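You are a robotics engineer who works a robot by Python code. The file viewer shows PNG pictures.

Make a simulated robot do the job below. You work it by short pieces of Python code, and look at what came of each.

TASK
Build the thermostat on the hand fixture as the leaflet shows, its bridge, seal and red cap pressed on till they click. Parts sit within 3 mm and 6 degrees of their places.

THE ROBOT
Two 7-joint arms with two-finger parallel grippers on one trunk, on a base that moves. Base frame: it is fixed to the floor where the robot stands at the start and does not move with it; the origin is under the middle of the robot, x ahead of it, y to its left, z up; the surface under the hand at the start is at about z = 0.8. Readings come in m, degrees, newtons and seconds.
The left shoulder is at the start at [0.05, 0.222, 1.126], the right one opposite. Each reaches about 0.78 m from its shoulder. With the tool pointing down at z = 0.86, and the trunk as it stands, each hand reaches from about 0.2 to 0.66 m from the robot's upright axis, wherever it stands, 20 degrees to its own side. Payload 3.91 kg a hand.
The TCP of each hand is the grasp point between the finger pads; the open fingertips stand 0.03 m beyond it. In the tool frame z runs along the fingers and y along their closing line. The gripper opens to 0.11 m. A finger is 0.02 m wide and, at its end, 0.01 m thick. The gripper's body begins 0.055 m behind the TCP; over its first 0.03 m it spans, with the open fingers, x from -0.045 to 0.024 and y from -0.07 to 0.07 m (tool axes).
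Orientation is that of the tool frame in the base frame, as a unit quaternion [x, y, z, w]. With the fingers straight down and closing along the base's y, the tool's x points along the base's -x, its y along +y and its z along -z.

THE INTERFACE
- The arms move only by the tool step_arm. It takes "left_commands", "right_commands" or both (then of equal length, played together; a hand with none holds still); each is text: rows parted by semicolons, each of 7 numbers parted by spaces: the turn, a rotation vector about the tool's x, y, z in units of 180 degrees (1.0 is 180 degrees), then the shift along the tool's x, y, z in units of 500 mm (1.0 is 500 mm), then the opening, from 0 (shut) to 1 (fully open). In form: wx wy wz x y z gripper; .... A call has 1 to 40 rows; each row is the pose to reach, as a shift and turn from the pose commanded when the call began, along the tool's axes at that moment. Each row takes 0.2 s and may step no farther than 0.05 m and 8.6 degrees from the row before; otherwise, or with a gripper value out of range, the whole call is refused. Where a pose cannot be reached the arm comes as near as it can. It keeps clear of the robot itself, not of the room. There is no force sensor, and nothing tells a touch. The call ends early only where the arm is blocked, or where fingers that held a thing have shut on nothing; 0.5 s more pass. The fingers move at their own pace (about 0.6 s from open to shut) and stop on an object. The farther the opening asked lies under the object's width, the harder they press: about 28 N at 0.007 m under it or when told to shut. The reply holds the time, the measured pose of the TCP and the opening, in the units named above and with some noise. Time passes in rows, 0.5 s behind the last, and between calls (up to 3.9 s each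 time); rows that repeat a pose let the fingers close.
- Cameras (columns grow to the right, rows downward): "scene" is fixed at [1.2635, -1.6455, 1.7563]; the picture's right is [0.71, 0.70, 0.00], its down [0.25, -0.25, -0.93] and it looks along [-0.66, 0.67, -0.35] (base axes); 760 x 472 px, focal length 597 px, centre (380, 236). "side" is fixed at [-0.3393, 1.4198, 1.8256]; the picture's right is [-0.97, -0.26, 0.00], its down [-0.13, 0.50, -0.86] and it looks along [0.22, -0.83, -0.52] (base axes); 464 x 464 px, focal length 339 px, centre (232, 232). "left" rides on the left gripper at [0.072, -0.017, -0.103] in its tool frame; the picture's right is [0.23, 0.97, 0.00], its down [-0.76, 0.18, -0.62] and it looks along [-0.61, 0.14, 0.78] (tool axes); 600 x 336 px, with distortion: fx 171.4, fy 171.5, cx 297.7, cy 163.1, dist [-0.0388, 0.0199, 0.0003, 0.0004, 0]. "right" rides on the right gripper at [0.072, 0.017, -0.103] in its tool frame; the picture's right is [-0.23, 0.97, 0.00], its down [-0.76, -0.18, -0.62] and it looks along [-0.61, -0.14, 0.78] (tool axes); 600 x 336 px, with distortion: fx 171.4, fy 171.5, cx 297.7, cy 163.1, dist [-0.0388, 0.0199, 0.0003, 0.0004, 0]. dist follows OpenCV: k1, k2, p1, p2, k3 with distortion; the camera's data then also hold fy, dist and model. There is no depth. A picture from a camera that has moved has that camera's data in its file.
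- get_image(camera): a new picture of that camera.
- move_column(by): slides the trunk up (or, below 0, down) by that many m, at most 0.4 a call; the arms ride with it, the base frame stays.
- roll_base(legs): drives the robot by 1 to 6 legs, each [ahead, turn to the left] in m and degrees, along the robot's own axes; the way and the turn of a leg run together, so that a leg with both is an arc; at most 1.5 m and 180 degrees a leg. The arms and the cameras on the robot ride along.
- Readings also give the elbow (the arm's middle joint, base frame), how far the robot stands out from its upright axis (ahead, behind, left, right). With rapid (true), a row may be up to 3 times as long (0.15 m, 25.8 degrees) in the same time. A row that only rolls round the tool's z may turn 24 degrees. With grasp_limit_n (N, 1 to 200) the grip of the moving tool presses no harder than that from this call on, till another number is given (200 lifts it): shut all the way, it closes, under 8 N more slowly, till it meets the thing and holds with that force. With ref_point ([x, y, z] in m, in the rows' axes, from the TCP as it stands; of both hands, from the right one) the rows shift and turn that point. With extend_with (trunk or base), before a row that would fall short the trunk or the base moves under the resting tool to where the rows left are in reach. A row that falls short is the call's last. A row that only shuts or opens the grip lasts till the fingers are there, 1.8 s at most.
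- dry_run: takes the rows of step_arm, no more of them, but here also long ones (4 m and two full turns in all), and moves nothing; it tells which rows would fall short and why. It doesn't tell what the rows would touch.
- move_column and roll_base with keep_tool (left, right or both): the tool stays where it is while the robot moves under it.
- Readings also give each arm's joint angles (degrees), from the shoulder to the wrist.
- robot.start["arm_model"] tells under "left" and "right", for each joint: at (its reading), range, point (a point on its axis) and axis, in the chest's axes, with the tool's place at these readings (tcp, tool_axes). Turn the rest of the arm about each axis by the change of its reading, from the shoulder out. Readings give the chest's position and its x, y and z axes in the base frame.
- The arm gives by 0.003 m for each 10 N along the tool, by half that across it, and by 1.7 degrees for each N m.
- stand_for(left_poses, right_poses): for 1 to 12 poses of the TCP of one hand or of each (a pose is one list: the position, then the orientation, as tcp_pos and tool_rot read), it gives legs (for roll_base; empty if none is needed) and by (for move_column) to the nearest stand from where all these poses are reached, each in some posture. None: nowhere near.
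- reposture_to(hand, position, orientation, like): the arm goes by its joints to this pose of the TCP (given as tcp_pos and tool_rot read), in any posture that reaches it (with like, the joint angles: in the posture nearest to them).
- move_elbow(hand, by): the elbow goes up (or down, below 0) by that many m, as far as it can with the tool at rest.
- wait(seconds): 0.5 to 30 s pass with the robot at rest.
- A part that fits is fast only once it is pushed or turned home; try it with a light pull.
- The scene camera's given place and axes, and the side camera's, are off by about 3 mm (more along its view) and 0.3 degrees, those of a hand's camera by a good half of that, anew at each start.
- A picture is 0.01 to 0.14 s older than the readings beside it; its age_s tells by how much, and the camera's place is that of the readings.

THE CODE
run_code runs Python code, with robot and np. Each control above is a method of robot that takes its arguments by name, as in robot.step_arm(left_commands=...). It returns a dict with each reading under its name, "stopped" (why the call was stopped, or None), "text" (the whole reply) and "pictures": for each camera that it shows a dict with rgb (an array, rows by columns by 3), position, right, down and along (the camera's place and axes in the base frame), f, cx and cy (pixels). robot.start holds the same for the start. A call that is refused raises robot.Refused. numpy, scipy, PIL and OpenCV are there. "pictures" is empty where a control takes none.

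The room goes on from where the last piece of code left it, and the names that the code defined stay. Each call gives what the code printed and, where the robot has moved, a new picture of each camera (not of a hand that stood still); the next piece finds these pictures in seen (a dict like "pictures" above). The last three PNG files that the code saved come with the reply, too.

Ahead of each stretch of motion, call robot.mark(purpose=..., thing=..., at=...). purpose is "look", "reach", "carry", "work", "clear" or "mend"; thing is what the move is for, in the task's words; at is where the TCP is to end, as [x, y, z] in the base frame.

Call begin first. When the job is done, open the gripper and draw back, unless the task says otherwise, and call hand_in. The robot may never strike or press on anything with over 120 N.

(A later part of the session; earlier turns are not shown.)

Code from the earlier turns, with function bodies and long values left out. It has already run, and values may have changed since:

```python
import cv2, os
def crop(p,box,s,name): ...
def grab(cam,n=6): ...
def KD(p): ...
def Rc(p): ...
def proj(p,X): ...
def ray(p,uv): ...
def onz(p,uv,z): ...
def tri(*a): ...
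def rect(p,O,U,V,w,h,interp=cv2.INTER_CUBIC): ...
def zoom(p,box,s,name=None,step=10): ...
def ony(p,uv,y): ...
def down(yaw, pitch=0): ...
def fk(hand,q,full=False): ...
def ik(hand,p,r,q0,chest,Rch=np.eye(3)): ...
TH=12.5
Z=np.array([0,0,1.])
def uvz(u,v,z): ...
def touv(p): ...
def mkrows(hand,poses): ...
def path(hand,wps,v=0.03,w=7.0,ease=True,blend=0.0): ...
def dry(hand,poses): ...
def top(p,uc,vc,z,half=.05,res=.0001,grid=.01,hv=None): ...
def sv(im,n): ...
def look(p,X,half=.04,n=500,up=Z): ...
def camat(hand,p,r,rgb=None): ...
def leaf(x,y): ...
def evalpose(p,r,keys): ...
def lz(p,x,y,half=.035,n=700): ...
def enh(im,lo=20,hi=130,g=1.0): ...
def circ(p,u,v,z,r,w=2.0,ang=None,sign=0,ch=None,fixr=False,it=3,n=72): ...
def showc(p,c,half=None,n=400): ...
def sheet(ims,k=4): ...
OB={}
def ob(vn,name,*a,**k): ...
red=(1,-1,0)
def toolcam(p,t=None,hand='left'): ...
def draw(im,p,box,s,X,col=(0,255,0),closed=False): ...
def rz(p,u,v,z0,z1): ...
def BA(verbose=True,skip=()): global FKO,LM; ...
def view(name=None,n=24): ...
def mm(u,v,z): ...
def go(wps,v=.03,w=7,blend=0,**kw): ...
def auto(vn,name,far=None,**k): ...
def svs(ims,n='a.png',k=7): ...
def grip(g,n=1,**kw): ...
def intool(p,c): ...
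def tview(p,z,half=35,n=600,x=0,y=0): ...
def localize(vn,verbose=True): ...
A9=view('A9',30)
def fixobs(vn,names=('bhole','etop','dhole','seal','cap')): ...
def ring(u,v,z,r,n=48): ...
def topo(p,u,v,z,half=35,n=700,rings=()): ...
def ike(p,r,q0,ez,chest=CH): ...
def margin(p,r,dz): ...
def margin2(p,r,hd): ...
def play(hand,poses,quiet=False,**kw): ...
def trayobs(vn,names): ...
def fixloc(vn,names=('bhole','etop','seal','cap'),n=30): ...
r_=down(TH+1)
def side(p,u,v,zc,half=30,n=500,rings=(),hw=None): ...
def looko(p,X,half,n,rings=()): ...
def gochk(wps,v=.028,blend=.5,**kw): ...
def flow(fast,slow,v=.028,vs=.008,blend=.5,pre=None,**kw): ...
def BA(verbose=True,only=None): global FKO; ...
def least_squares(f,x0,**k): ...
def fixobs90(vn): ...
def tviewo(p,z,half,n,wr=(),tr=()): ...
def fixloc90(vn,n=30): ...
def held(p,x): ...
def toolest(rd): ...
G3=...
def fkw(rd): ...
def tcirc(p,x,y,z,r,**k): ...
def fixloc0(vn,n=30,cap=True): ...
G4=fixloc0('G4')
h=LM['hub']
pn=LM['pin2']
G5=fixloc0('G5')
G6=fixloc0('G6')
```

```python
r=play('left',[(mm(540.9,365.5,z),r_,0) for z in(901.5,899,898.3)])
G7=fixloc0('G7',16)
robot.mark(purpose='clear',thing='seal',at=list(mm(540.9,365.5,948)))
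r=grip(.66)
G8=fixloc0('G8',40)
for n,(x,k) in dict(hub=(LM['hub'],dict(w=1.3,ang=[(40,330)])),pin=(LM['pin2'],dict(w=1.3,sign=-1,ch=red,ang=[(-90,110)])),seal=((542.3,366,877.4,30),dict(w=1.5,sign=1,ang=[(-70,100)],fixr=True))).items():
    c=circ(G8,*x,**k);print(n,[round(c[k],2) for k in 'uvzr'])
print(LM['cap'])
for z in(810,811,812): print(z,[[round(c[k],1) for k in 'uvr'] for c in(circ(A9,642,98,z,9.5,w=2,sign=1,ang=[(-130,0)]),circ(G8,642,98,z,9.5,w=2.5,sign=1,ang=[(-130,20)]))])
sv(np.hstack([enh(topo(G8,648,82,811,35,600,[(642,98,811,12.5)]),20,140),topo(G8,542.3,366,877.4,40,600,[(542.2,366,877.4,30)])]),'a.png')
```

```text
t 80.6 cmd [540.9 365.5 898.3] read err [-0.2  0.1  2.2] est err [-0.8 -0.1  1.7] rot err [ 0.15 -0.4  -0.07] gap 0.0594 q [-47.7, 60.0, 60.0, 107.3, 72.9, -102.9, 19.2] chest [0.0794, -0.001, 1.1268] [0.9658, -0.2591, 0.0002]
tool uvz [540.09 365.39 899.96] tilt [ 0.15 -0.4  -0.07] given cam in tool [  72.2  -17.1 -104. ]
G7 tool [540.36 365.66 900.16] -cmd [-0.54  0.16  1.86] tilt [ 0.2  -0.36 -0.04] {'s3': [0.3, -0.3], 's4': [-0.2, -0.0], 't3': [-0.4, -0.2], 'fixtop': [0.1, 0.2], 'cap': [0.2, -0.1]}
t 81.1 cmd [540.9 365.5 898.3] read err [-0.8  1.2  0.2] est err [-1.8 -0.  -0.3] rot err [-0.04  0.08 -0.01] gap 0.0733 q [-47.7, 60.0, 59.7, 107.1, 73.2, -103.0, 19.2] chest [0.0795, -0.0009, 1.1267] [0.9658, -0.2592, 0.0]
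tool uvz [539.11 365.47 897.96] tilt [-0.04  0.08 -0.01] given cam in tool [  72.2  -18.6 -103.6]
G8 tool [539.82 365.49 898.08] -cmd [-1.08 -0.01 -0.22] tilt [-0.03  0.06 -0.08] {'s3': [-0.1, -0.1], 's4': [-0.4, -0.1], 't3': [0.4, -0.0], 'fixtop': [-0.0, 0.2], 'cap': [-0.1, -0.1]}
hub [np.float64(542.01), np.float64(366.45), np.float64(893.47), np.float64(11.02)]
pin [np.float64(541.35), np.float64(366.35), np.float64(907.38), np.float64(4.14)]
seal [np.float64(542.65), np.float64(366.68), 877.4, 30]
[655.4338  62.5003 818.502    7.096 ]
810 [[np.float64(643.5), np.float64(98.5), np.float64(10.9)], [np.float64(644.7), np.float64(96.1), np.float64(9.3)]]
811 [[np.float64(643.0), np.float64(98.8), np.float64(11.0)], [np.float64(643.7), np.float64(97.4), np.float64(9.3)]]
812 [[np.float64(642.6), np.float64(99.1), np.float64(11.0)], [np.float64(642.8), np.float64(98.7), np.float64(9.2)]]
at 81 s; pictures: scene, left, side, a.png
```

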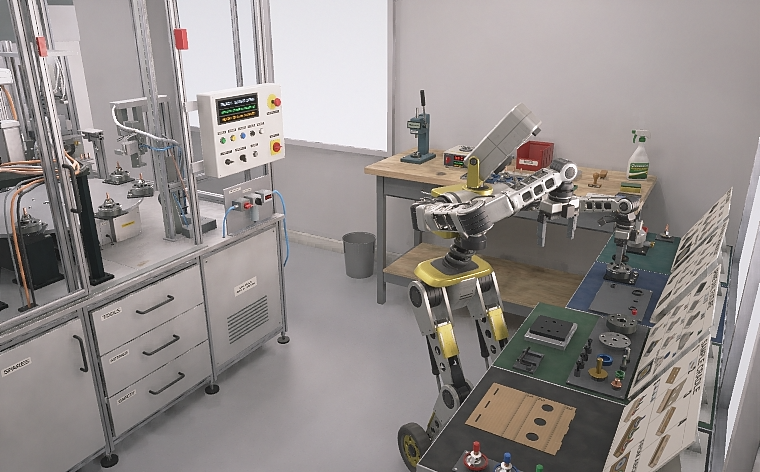

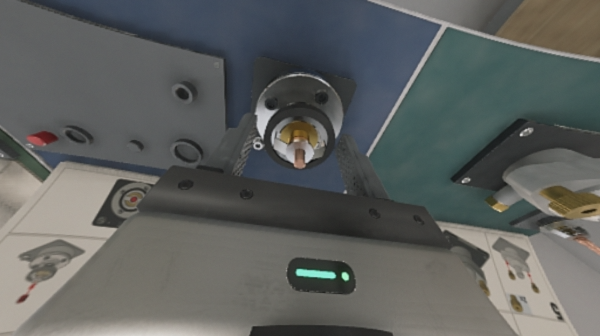

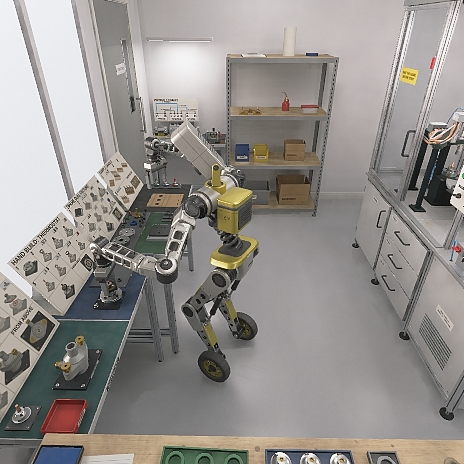

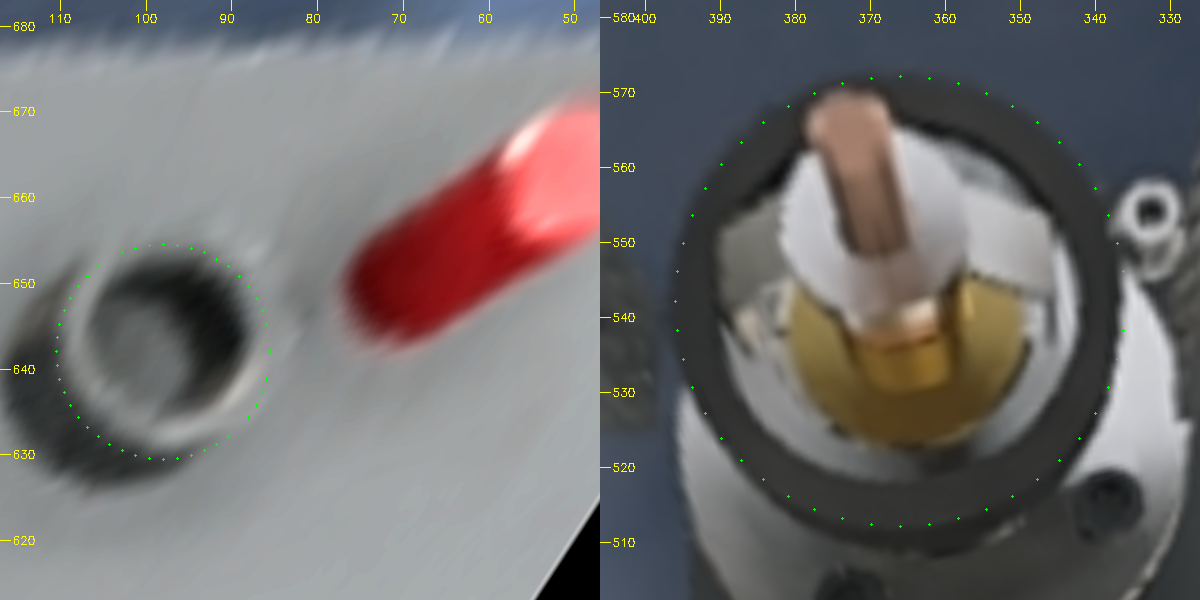

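```python
rC=down(TH+20)
robot.mark(purpose='reach',thing='red cap',at=list(mm(655.1,62.7,839.5)))
r=flow([(543,352,948,1,.6),(560,300,950,5,.45),(642,100,895,19,.21),(655.1,62.7,862,20,.21)],[(655.1,62.7,840,20,.21)],pre=[(540.9,365.5,928,1,.66)],vs=.008,blend=.4)
H1=view('H1',30)
ims=[auto('H1','cap'),auto('H1','t2'),auto('H1','t3')]
localize('H1');svs(ims)
sv(np.hstack([tview(H1,21,25,600),look(H1,mm(542,366,872),.045,600)]),'b.png')
```

```text
t 85.6 cmd [655.1  62.7 840. ] read err [-0.8  0.7 -0.8] est err [-1.   0.2 -0.7] rot err [-0.25  0.12 -0.15] gap 0.0222 q [-67.0, 134.4, 33.7, 87.5, 112.3, -53.1, 73.6] chest [0.0796, -0.0009, 1.1266] [0.9658, -0.2592, 0.0]
tool uvz [654.12  62.86 839.26] tilt [-0.25  0.12 -0.15] given cam in tool [  73.   -17.4 -103.3]
H1 tool [655.17  62.42 839.28] -cmd [ 0.07 -0.28 -0.72] tilt [-0.25  0.12 -0.18] {'cap': [-0.3, 0.1], 't2': [0.2, -0.2], 't3': [-0.0, 0.1]}
at 86 s; pictures: scene, left, side, a.png, b.png
```

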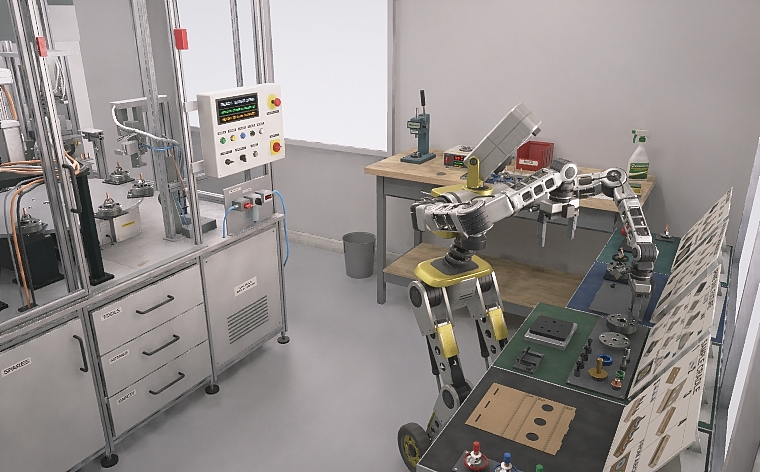

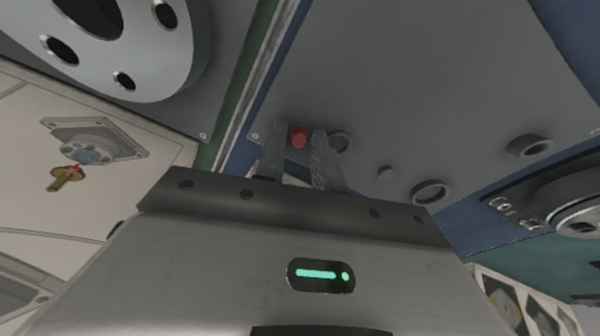

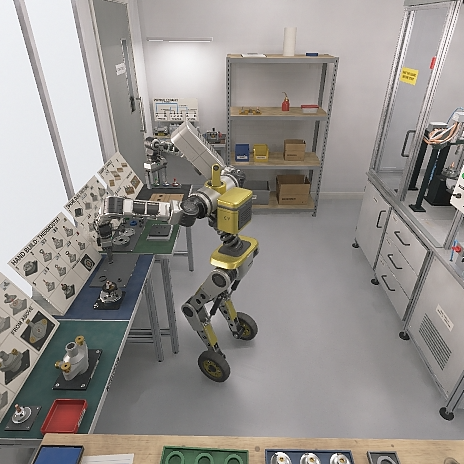

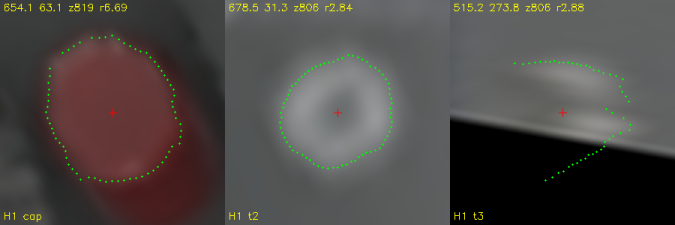

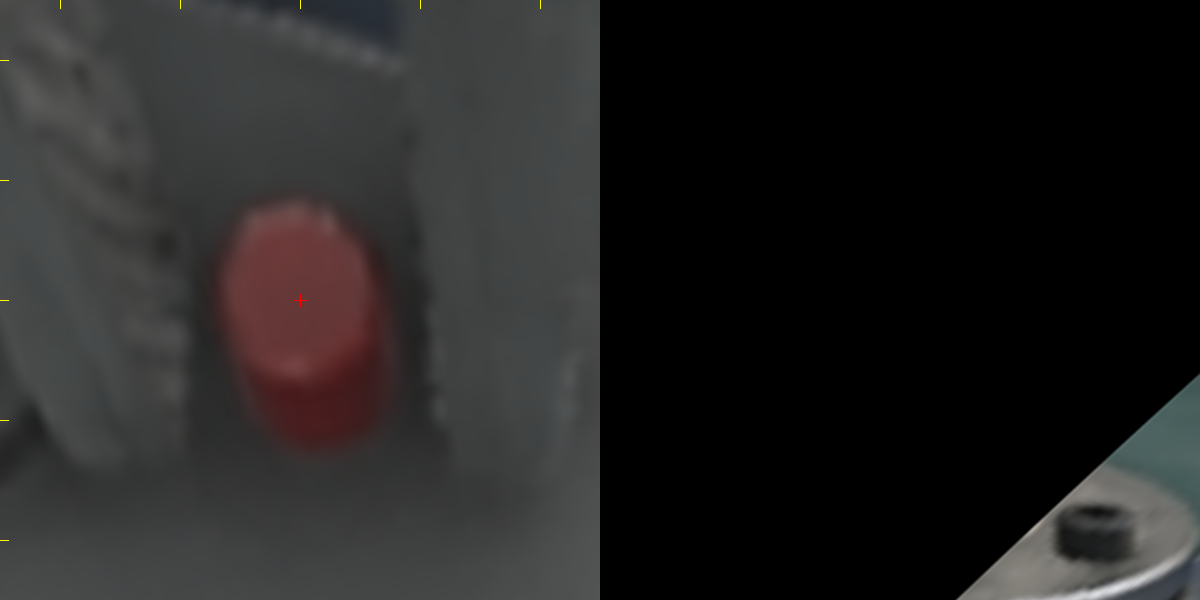

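```python
OB.pop(('H1','t3'))
r=grip(0,grasp_limit_n=25)
H2=view('H2',30)
if .010<r['left_finger_gap']<.016:
    robot.mark(purpose='carry',thing='red cap',at=list(mm(541.8,366.3,929)))
    r=flow([(640,105,895,18,0),(560,315,958,4,0),(541.9,366.3,958,1,0)],[(541.9,366.3,946,1,0)],pre=[(655.1,62.7,852,20,0)],vs=.005,blend=.4)
    H3=fixloc0('H3',50,cap=False);auto('H3','b2');localize('H3')
    sv(np.hstack([tview(H2,19.7,22,500),tviewo(H3,19.7,22,500,[],[(0,0,19.7,7),(0,0,33.5,7)]),topo(H3,542,366.3,893.5,35,500,[(542,366.4,893.5,11),(542,366.4,893.5,4),(542.2,366.4,877.4,30)])]),'b.png')
```

```text
t 86.5 cmd [655.1  62.7 840. ] read err [-0.8  0.6 -0.8] est err [-1.1 -0.4 -0.7] rot err [-0.25 -0.04  0.32] gap 0.013 q [-66.9, 134.5, 33.6, 87.7, 112.1, -52.9, 74.4] chest [0.0796, -0.0009, 1.1266] [0.9658, -0.2592, 0.0]
tool uvz [653.97  62.35 839.31] tilt [-0.25 -0.04  0.32] given cam in tool [  72.7  -17.2 -105. ]
t 90.8 cmd [541.9 366.3 946. ] read err [ 1.2  0.3 -1.3] est err [ 1.1  0.7 -0.7] rot err [-0.18  0.17  0.28] gap 0.013 q [-48.5, 63.4, 67.7, 106.7, 77.5, -109.8, 20.4] chest [0.0811, 0.0001, 1.1255] [0.9658, -0.2592, 0.0]
tool uvz [543.02 366.95 945.26] tilt [-0.18  0.17  0.28] given cam in tool [  74.2  -17.4 -105. ]
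H3 tool [542.41 366.88 945.39] -cmd [ 0.51  0.58 -0.61] tilt [-0.18  0.21  0.25] {'s3': [-1.1, 1.4], 's4': [0.2, 0.0], 't3': [0.1, -0.5], 'fixtop': [0.1, -0.0]}
H3 tool [542.36 366.87 945.58] -cmd [ 0.46  0.57 -0.42] tilt [-0.17  0.22  0.23] {'s3': [-1.2, 1.4], 's4': [0.1, 0.1], 't3': [0.1, -0.4], 'fixtop': [0.0, -0.0], 'b2': [0.0, 0.0]}
at 91 s; pictures: scene, left, side, b.png
```

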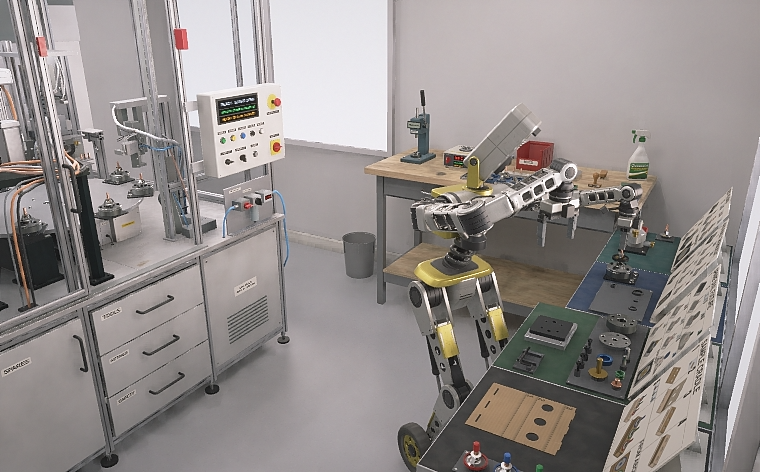

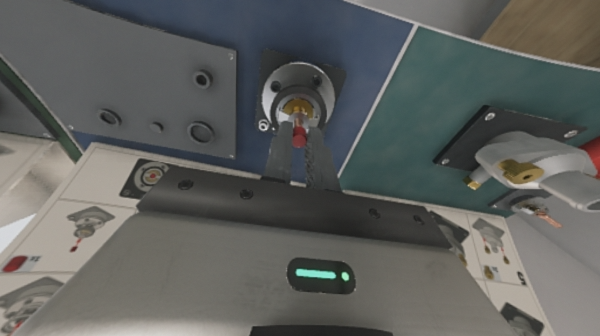

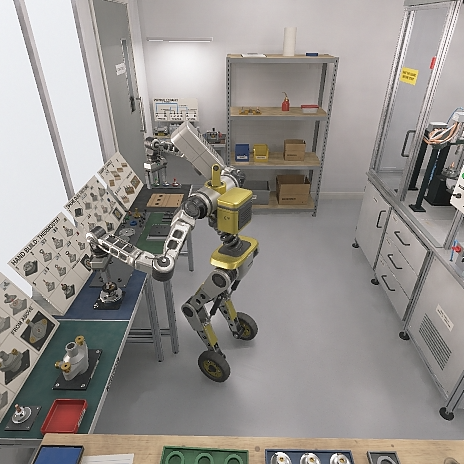

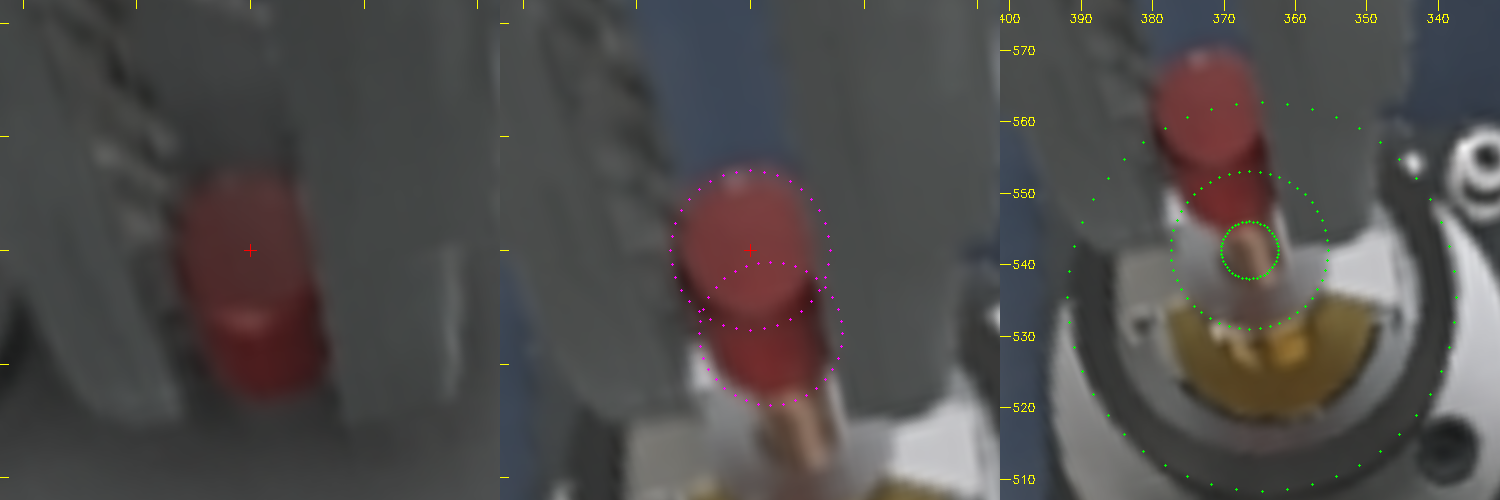

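```python
r=play('left',[(mm(541.4,365.85,z),r_,0) for z in(944.8,943.2,941.7,940.2,938,935,932.5,931.5)])
def fixloc1(vn,n=40):
    p=view(vn,n);[auto(vn,'b2'),auto(vn,'s4'),auto(vn,'t3'),auto(vn,'fixtop',ang=[(95,135),(225,275)],fixr=True)];localize(vn);return p
H4=fixloc1('H4')
sv(np.hstack([tviewo(p,19.7,22,500,[],[(0,0,19.7,7),(0,0,33.5,7)]) for p in(H3,H4)]+[topo(H4,542,366.3,893.5,35,500,[(542,366.4,893.5,11),(542.2,366.4,877.4,30)])]),'b.png')
```

```text
t 92.7 cmd [541.4 365.8 931.5] read err [-0.3  1.5  1.1] est err [0.1 0.6 0.6] rot err [-0.2   0.22  0.21] gap 0.013 q [-48.7, 62.4, 65.7, 107.1, 76.6, -107.8, 20.2] chest [0.0811, 0.0001, 1.1255] [0.9658, -0.2592, 0.0]
tool uvz [541.46 366.48 932.12] tilt [-0.2   0.22  0.21] given cam in tool [  73.6  -18.  -102.6]
H4 tool [541.06 366.29 932.39] -cmd [-0.34  0.44  0.89] tilt [-0.23  0.23  0.24] {'b2': [0.1, 0.2], 's4': [0.3, 0.1], 't3': [-0.3, 0.1], 'fixtop': [0.0, -0.1]}
at 93 s; pictures: scene, left, side, b.png
```

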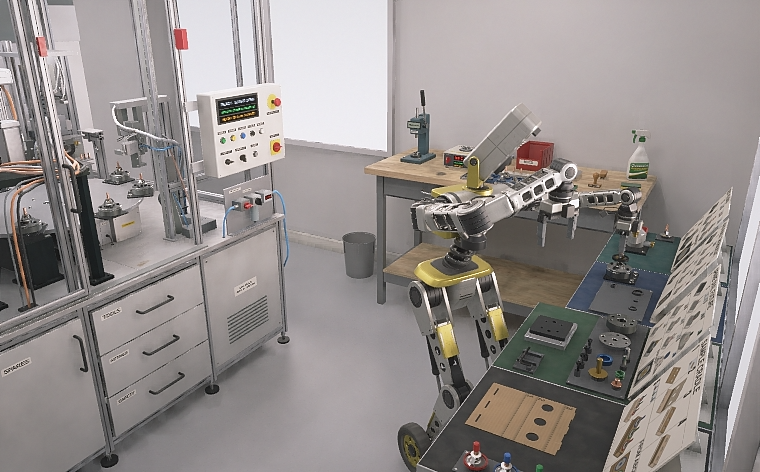

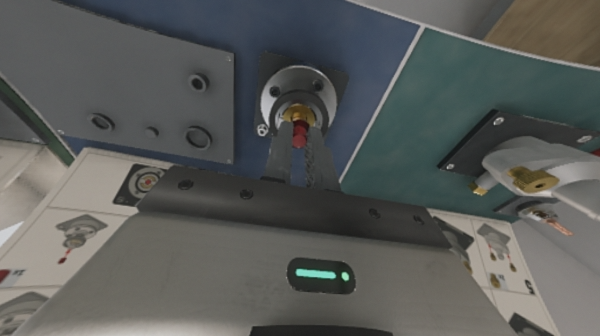

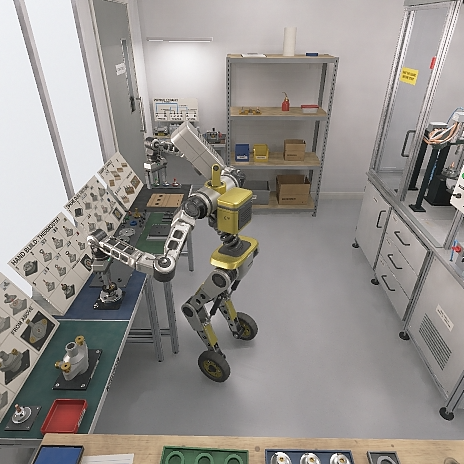

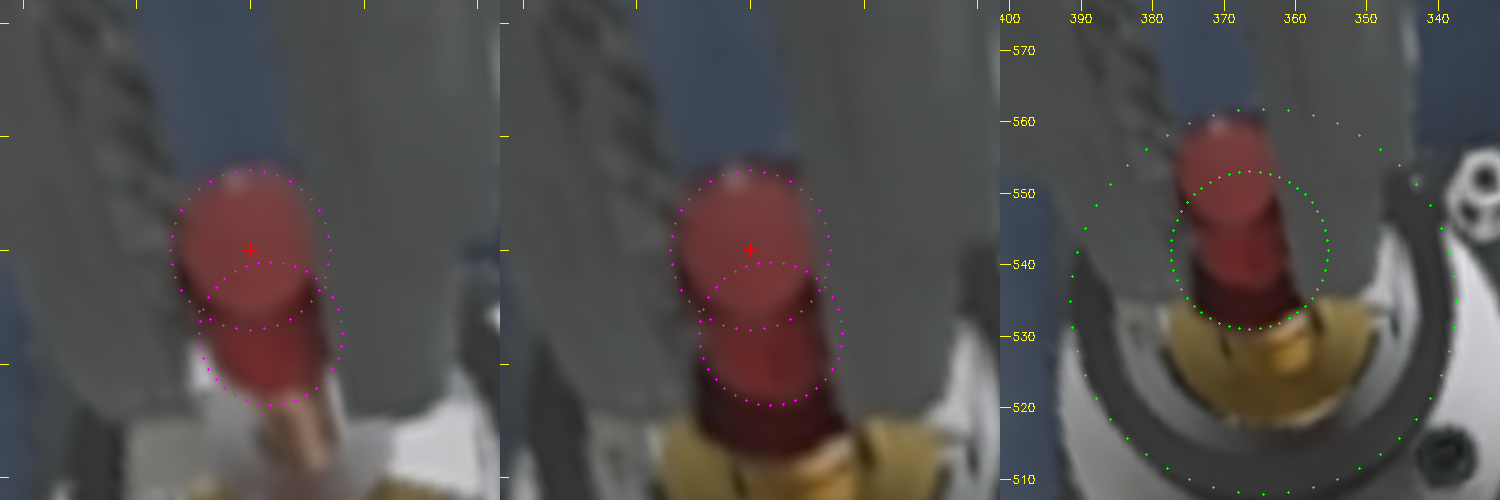

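```python
robot.mark(purpose='work',thing='red cap',at=list(mm(541.7,366.2,930)))
r=play('left',[(mm(541.7,366.2,z),r_,0) for z in(929.3,926.5,923.5,921,921)])
H5=fixloc1('H5')
sv(np.hstack([tviewo(p,19.7,22,500,[],[(0,0,19.7,7),(0,0,33.5,7)]) for p in(H4,H5)]+[topo(H5,542,366.3,893.5,35,500,[(542,366.4,893.5,11),(542.2,366.4,877.4,30)])]),'b.png')
```

```text
t 93.8 cmd [541.7 366.2 921. ] read err [ 0.3 -0.3  8.7] est err [-0.1 -0.2  8.3] rot err [-0.06 -0.29  0.13] gap 0.013 q [-48.6, 62.2, 65.1, 107.0, 76.0, -106.9, 19.9] chest [0.079, -0.0012, 1.1252] [0.9658, -0.2592, 0.0008]
tool uvz [541.59 366.   929.33] tilt [-0.06 -0.29  0.13] given cam in tool [  72.9  -17.4 -105.9]
H5 tool [541.51 366.1  929.73] -cmd [-0.19 -0.1   8.73] tilt [-0.07 -0.3   0.14] {'b2': [0.1, 0.2], 's4': [0.0, -0.4], 't3': [-0.1, -0.0], 'fixtop': [0.0, 0.1]}
at 94 s; pictures: scene, side, b.png
```

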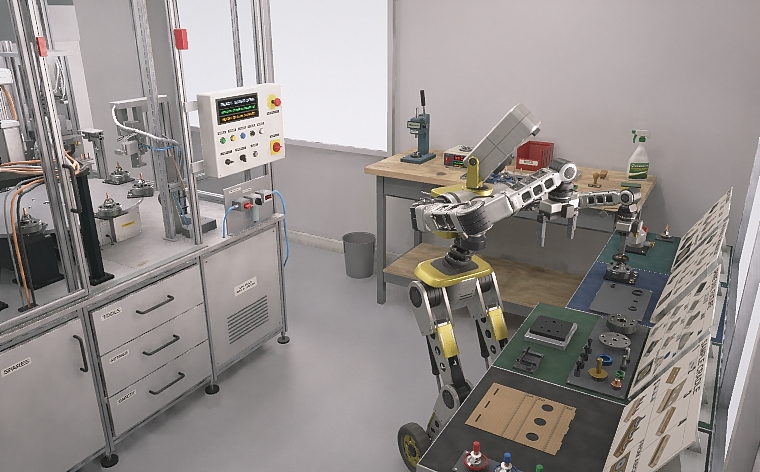

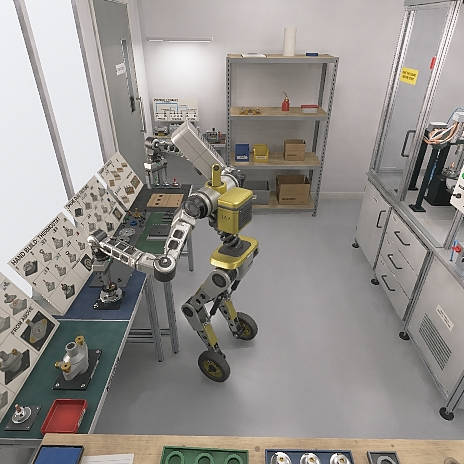

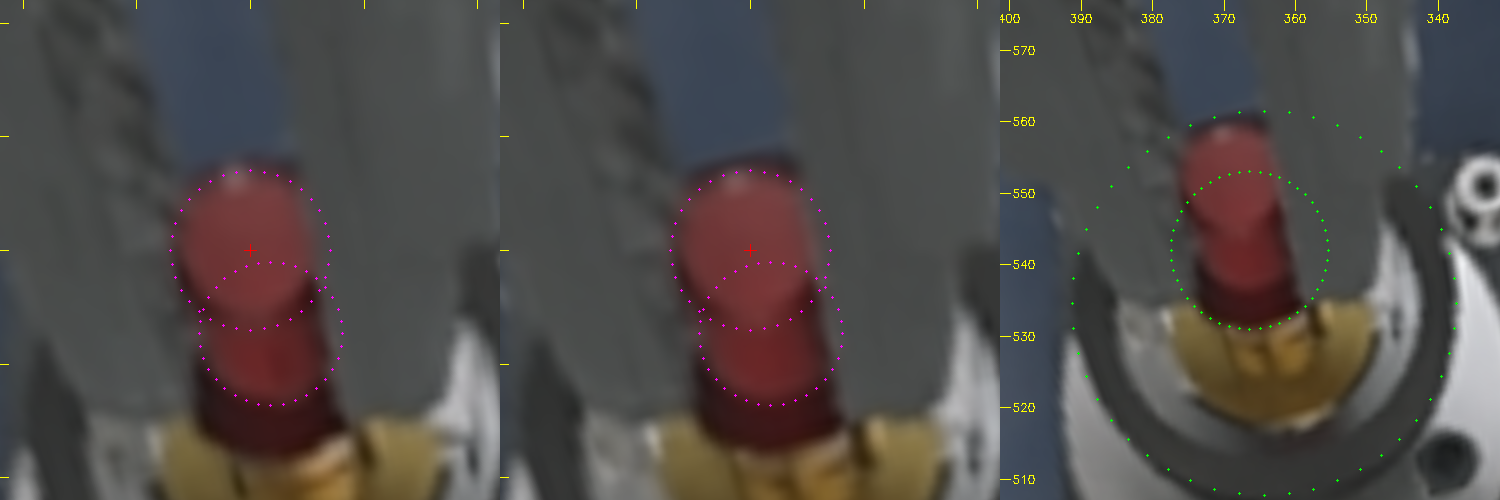

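```python
r=play('left',[(mm(541.7,366.0,z),r_,0) for z in(927,932,935)])
H6=fixloc1('H6')
sv(np.hstack([topo(p,542,366.3,893.5,38,500,[(542,366.4,893.5,11),(542.2,366.4,877.4,30),(542.2,366.4,877.4,24)]) for p in(H3,H5,H6)]),'b.png')
for p in(H3,H4,H5,H6):
    c=circ(p,542.8,366.4,877.4,24,w=2.2,sign=-1,ang=[(120,250)],fixr=True);print([round(c[k],2) for k in 'uvr'])
```

```text
t 95.0 cmd [541.7 366.  935. ] read err [ 1.1 -1.8 -0.5] est err [ 0.7 -0.3 -0. ] rot err [-0.08  0.02  0.22] gap 0.013 q [-48.2, 62.6, 65.8, 107.2, 76.5, -108.3, 20.4] chest [0.0806, 0.0011, 1.126] [0.9658, -0.2592, -0.0001]
tool uvz [542.45 365.68 935.  ] tilt [-0.08  0.02  0.22] given cam in tool [  73.3  -17.9 -102.4]
H6 tool [541.68 365.5  935.33] -cmd [-0.02 -0.5   0.33] tilt [-0.1   0.04  0.22] {'b2': [0.1, 0.1], 's4': [-0.1, 0.4], 't3': [-0.3, -0.2], 'fixtop': [0.1, -0.1]}
[np.float64(542.02), np.float64(366.15), 24]
[np.float64(541.96), np.float64(366.32), 24]
[np.float64(542.0), np.float64(366.13), 24]
[np.float64(542.96), np.float64(366.54), 24]
at 95 s; pictures: scene, left, side, b.png
```

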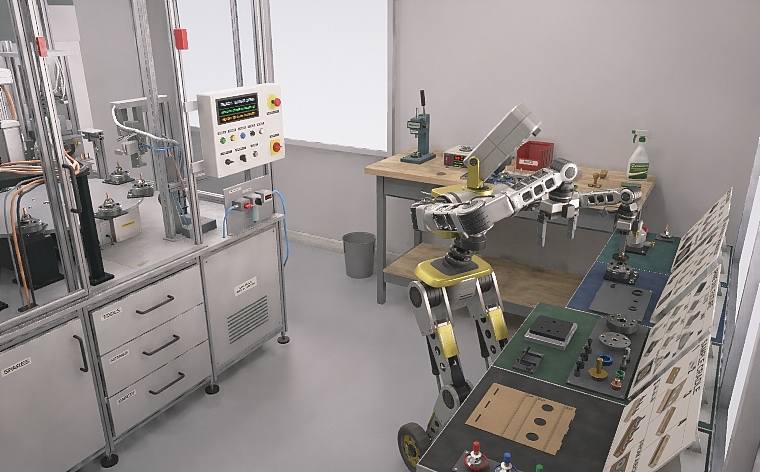

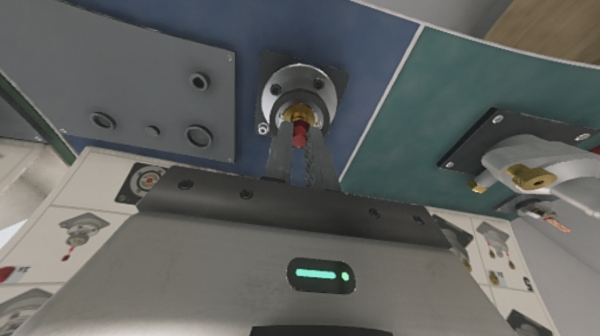

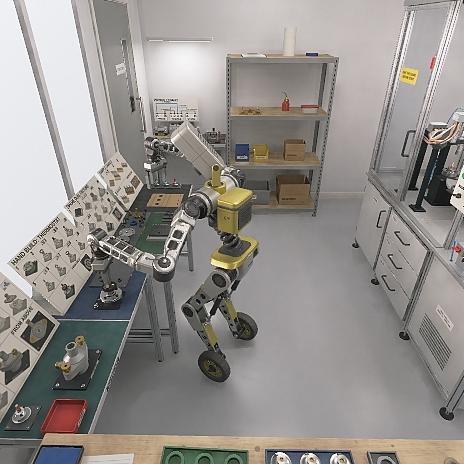

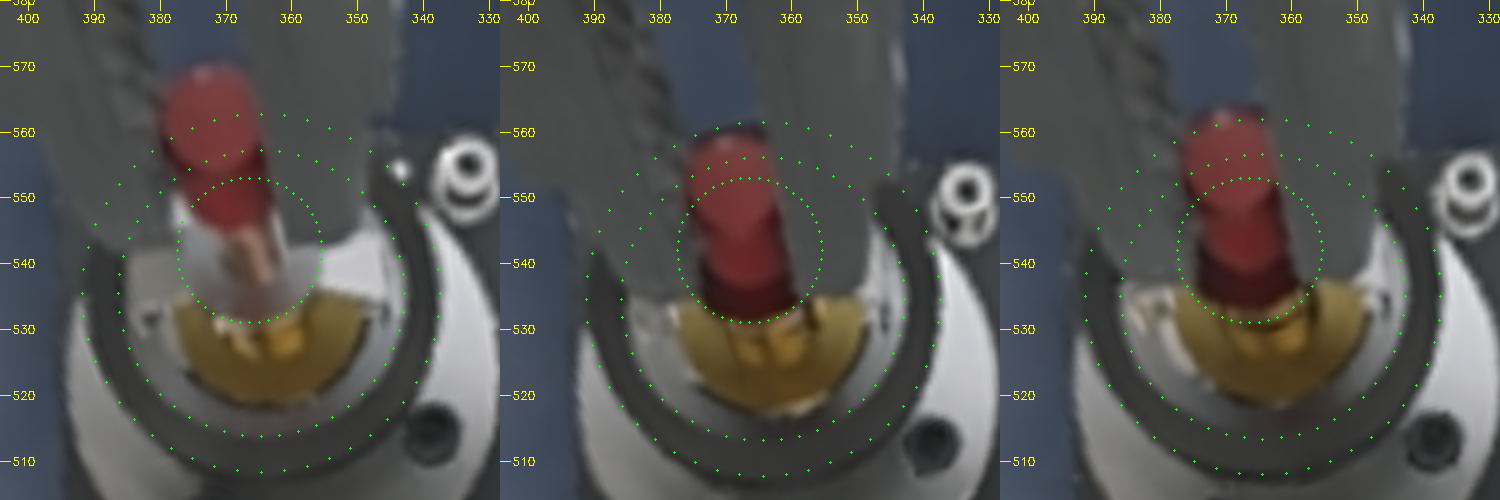

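```python
r=play('left',[(mm(541.8,366.0,z),r_,0) for z in(932.5,930,928.5)])
H7=fixloc1('H7',16)
robot.mark(purpose='clear',thing='red cap',at=list(mm(500,340,1000)))
r=grip(.3)
H8=fixloc1('H8',50)
for n,(x,k) in dict(hub=((542,366.3,893.5,11),dict(w=1.3,ang=[(90,290)],fixr=True)),cap=((542,366.3,910,7),dict(w=1.3,sign=-1,ch=red,ang=[(-80,100)])),seal=((542.3,366,877.4,24),dict(w=2,sign=-1,ang=[(120,250)],fixr=True))).items():
    c=circ(H8,*x,**k);print(n,[round(c[k],2) for k in 'uvzr'])
sv(np.hstack([topo(H8,542,366.3,885,38,650),topo(H8,542,366.3,885,38,650,[(542,366.2,893.5,11),(542,366.2,877.4,30),(542,366.2,877.4,24),(542,366.2,910,7)])]),'b.png')
```

```text
t 95.9 cmd [541.8 366.  928.5] read err [ 0.5 -0.1  2.5] est err [0.6 0.6 2.1] rot err [0.03 0.02 0.2 ] gap 0.013 q [-48.3, 62.4, 65.0, 107.1, 76.0, -107.5, 20.2] chest [0.0804, 0.001, 1.1261] [0.9658, -0.2591, 0.0001]
tool uvz [542.4  366.6  930.62] tilt [0.03 0.02 0.2 ] given cam in tool [  73.9  -18.5 -103.8]
H7 tool [542.22 365.88 930.62] -cmd [ 0.42 -0.12  2.12] tilt [0.01 0.03 0.2 ] {'b2': [0.1, -0.0], 's4': [-0.1, 0.0], 't3': [-0.1, -0.0], 'fixtop': [-0.0, -0.0]}
t 96.5 cmd [541.8 366.  928.5] read err [ 0.3 -1.3 -1.4] est err [ 0.1 -0.  -0.3] rot err [-0.03 -0.03  0.22] gap 0.033 q [-48.3, 62.1, 64.9, 107.3, 75.9, -107.3, 20.2] chest [0.0805, 0.001, 1.126] [0.9658, -0.2592, 0.0]
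tool uvz [541.91 366.   928.24] tilt [-0.03 -0.03  0.22] given cam in tool [  73.4  -17.3 -105.4]
H8 tool [541.43 365.77 928.3 ] -cmd [-0.37 -0.23 -0.2 ] tilt [-0.03 -0.03  0.2 ] {'b2': [-0.0, 0.5], 's4': [0.1, 0.0], 't3': [0.1, -0.2], 'fixtop': [-0.1, -0.1]}
hub [np.float64(541.84), np.float64(366.68), 893.5, 11]
cap [np.float64(542.33), np.float64(366.4), 910, np.float64(6.58)]
seal [np.float64(542.01), np.float64(366.88), 877.4, 24]
at 97 s; pictures: scene, left, side, b.png
```

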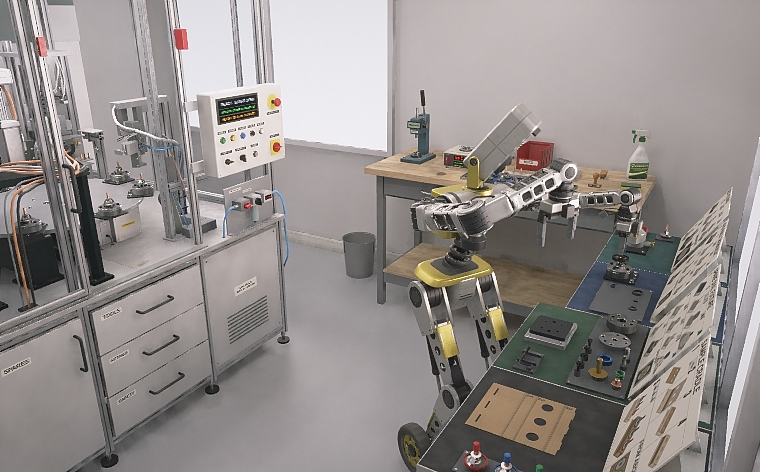

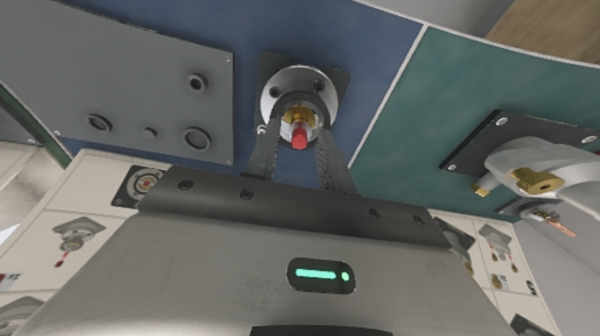

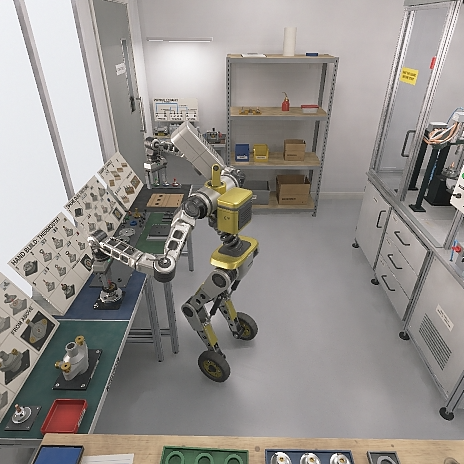

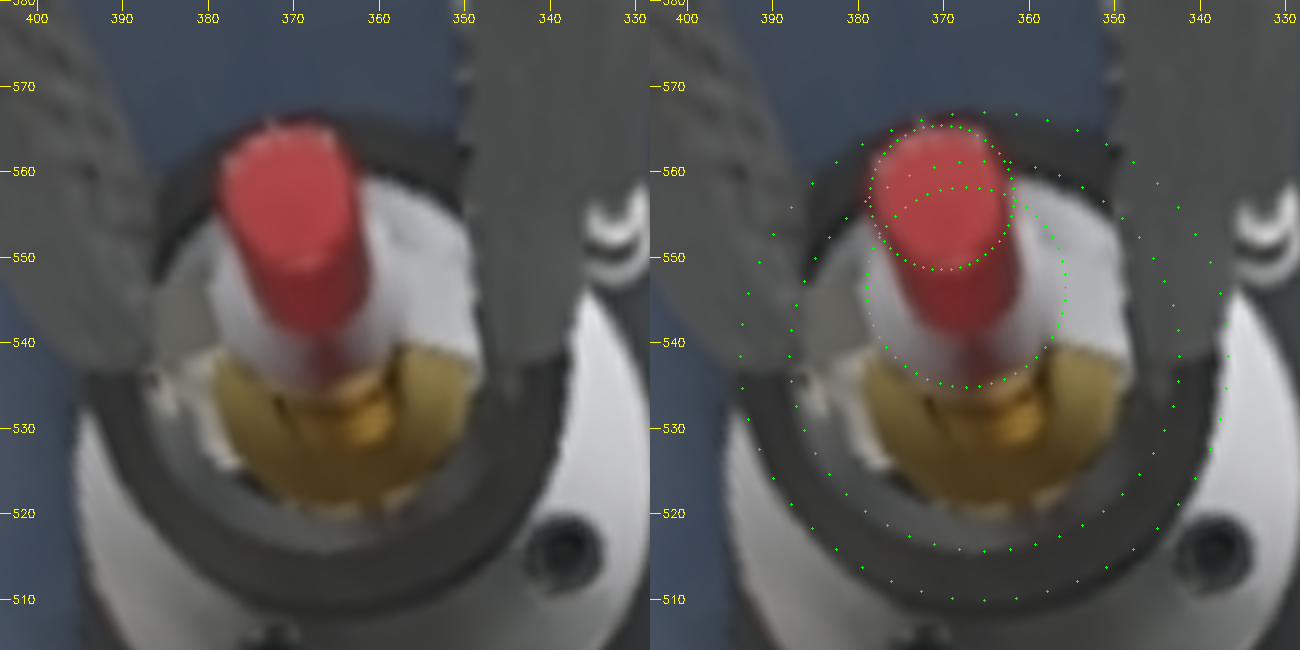

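```python
robot.mark(purpose='clear',thing='thermostat',at=list(mm(535,265,975)))
r=gochk([(541.8,366,958,1,.4),(540,335,972,1,.75),(535,265,975,1,1.0)],v=.02,blend=.5)
J1=view('J1',60)
ims=[auto('J1','b2'),auto('J1','s3'),auto('J1','t3'),auto('J1','t1'),auto('J1','fixtop',ang=[(-50,-10),(130,200)],fixr=True)];localize('J1')
def bar(p,im,yaw,u,v,z,half,n):
    res=2*half/n;c=touv(p['position'])*1000;a=np.radians(yaw);ev=np.array([-np.sin(a),np.cos(a),0]);eu=np.array([np.cos(a),np.sin(a),0])
    for s in(-1,1):
        for w in(-5.2,5.2):
            X=np.array([[541.9,366.6,0]+ev*s*r+eu*w+Z*zz for r,zz in zip(np.linspace(10,20.5,6),np.linspace(892,882.5,6))])
            Y=c[:2]+(X[:,:2]-c[:2])*((c[2]-z)/(c[2]-X[:,2]))[:,None]
            for y in Y: cv2.circle(im,(int(round((v+half-y[1])/res)),int(round((u+half-y[0])/res))),2,(0,255,255),-1)
    return im
rg=[(542,366.4,893.5,11),(542,366.4,877.4,30),(542,366.4,869.2,30),(542,366.4,910,7)]
sv(np.hstack([look(J1,mm(542,366,875),.05,700),looko(J1,mm(542,366,875),.05,700,rg)]),'a.png')
sv(np.hstack([bar(p,topo(p,542,366.3,885,38,500),1.2,542,366.3,885,38,500) for p in(J1,H8,G8)]),'b.png')
print(np.degrees(np.arctan2(LM['b2'][0]-LM['b1'][0],LM['b1'][1]-LM['b2'][1])))
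```

```text
t 98.6 cmd [535. 265. 975.] read err [ 1.7  0.  -0.7] est err [ 1.7  0.4 -1. ] rot err [-0.03  0.25  0.21] gap 0.11 q [-45.5, 73.5, 62.1, 118.8, 87.2, -109.1, 43.6] chest [0.0805, 0.001, 1.1257] [0.9658, -0.2592, 0.0]
tool uvz [536.71 265.37 974.  ] tilt [-0.03  0.25  0.21] given cam in tool [  73.4  -18.1 -103. ]
J1 tool [536.35 265.4  974.15] -cmd [ 1.35  0.4  -0.85] tilt [-0.01  0.28  0.21] {'b2': [0.1, -0.2], 's3': [-1.1, 0.1], 't3': [-0.1, -0.9], 't1': [0.3, 0.0], 'fixtop': [0.1, 0.3]}
1.5461600876374133
at 99 s; pictures: scene, left, side, a.png, b.png
```

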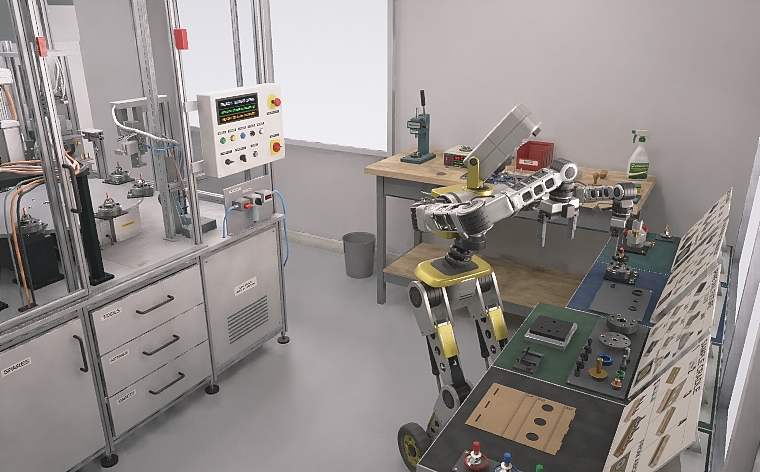

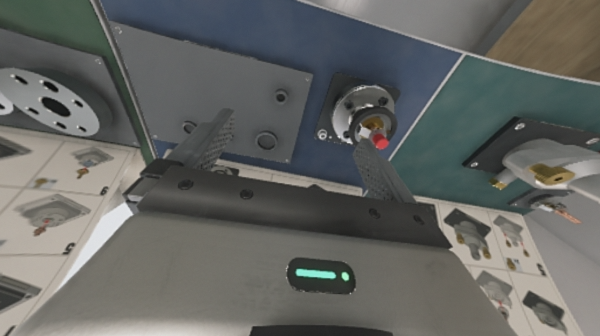

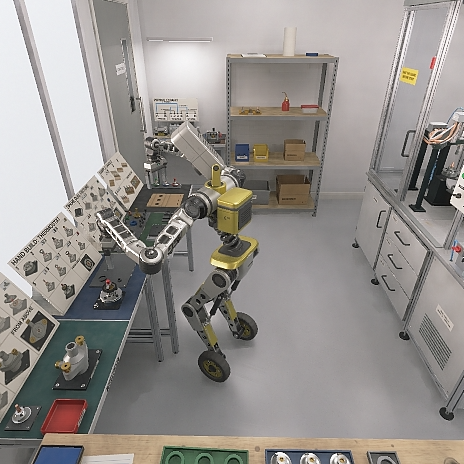

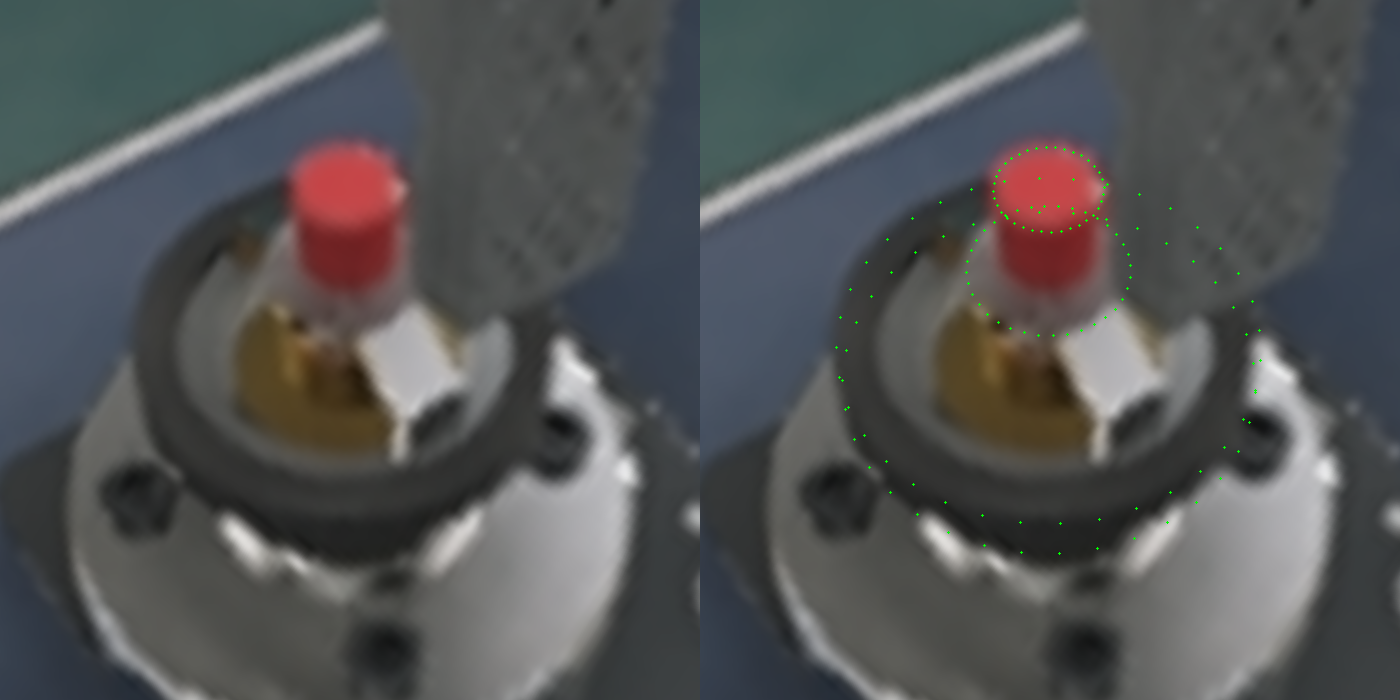

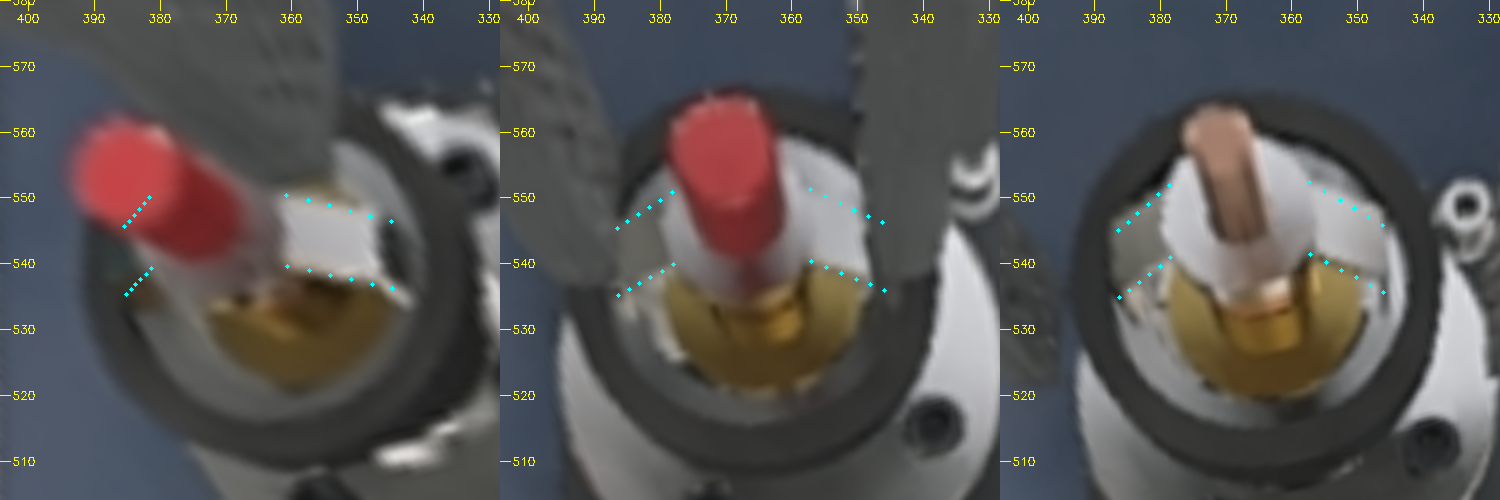

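Request:
hand_in()

```text
Handed in.
```

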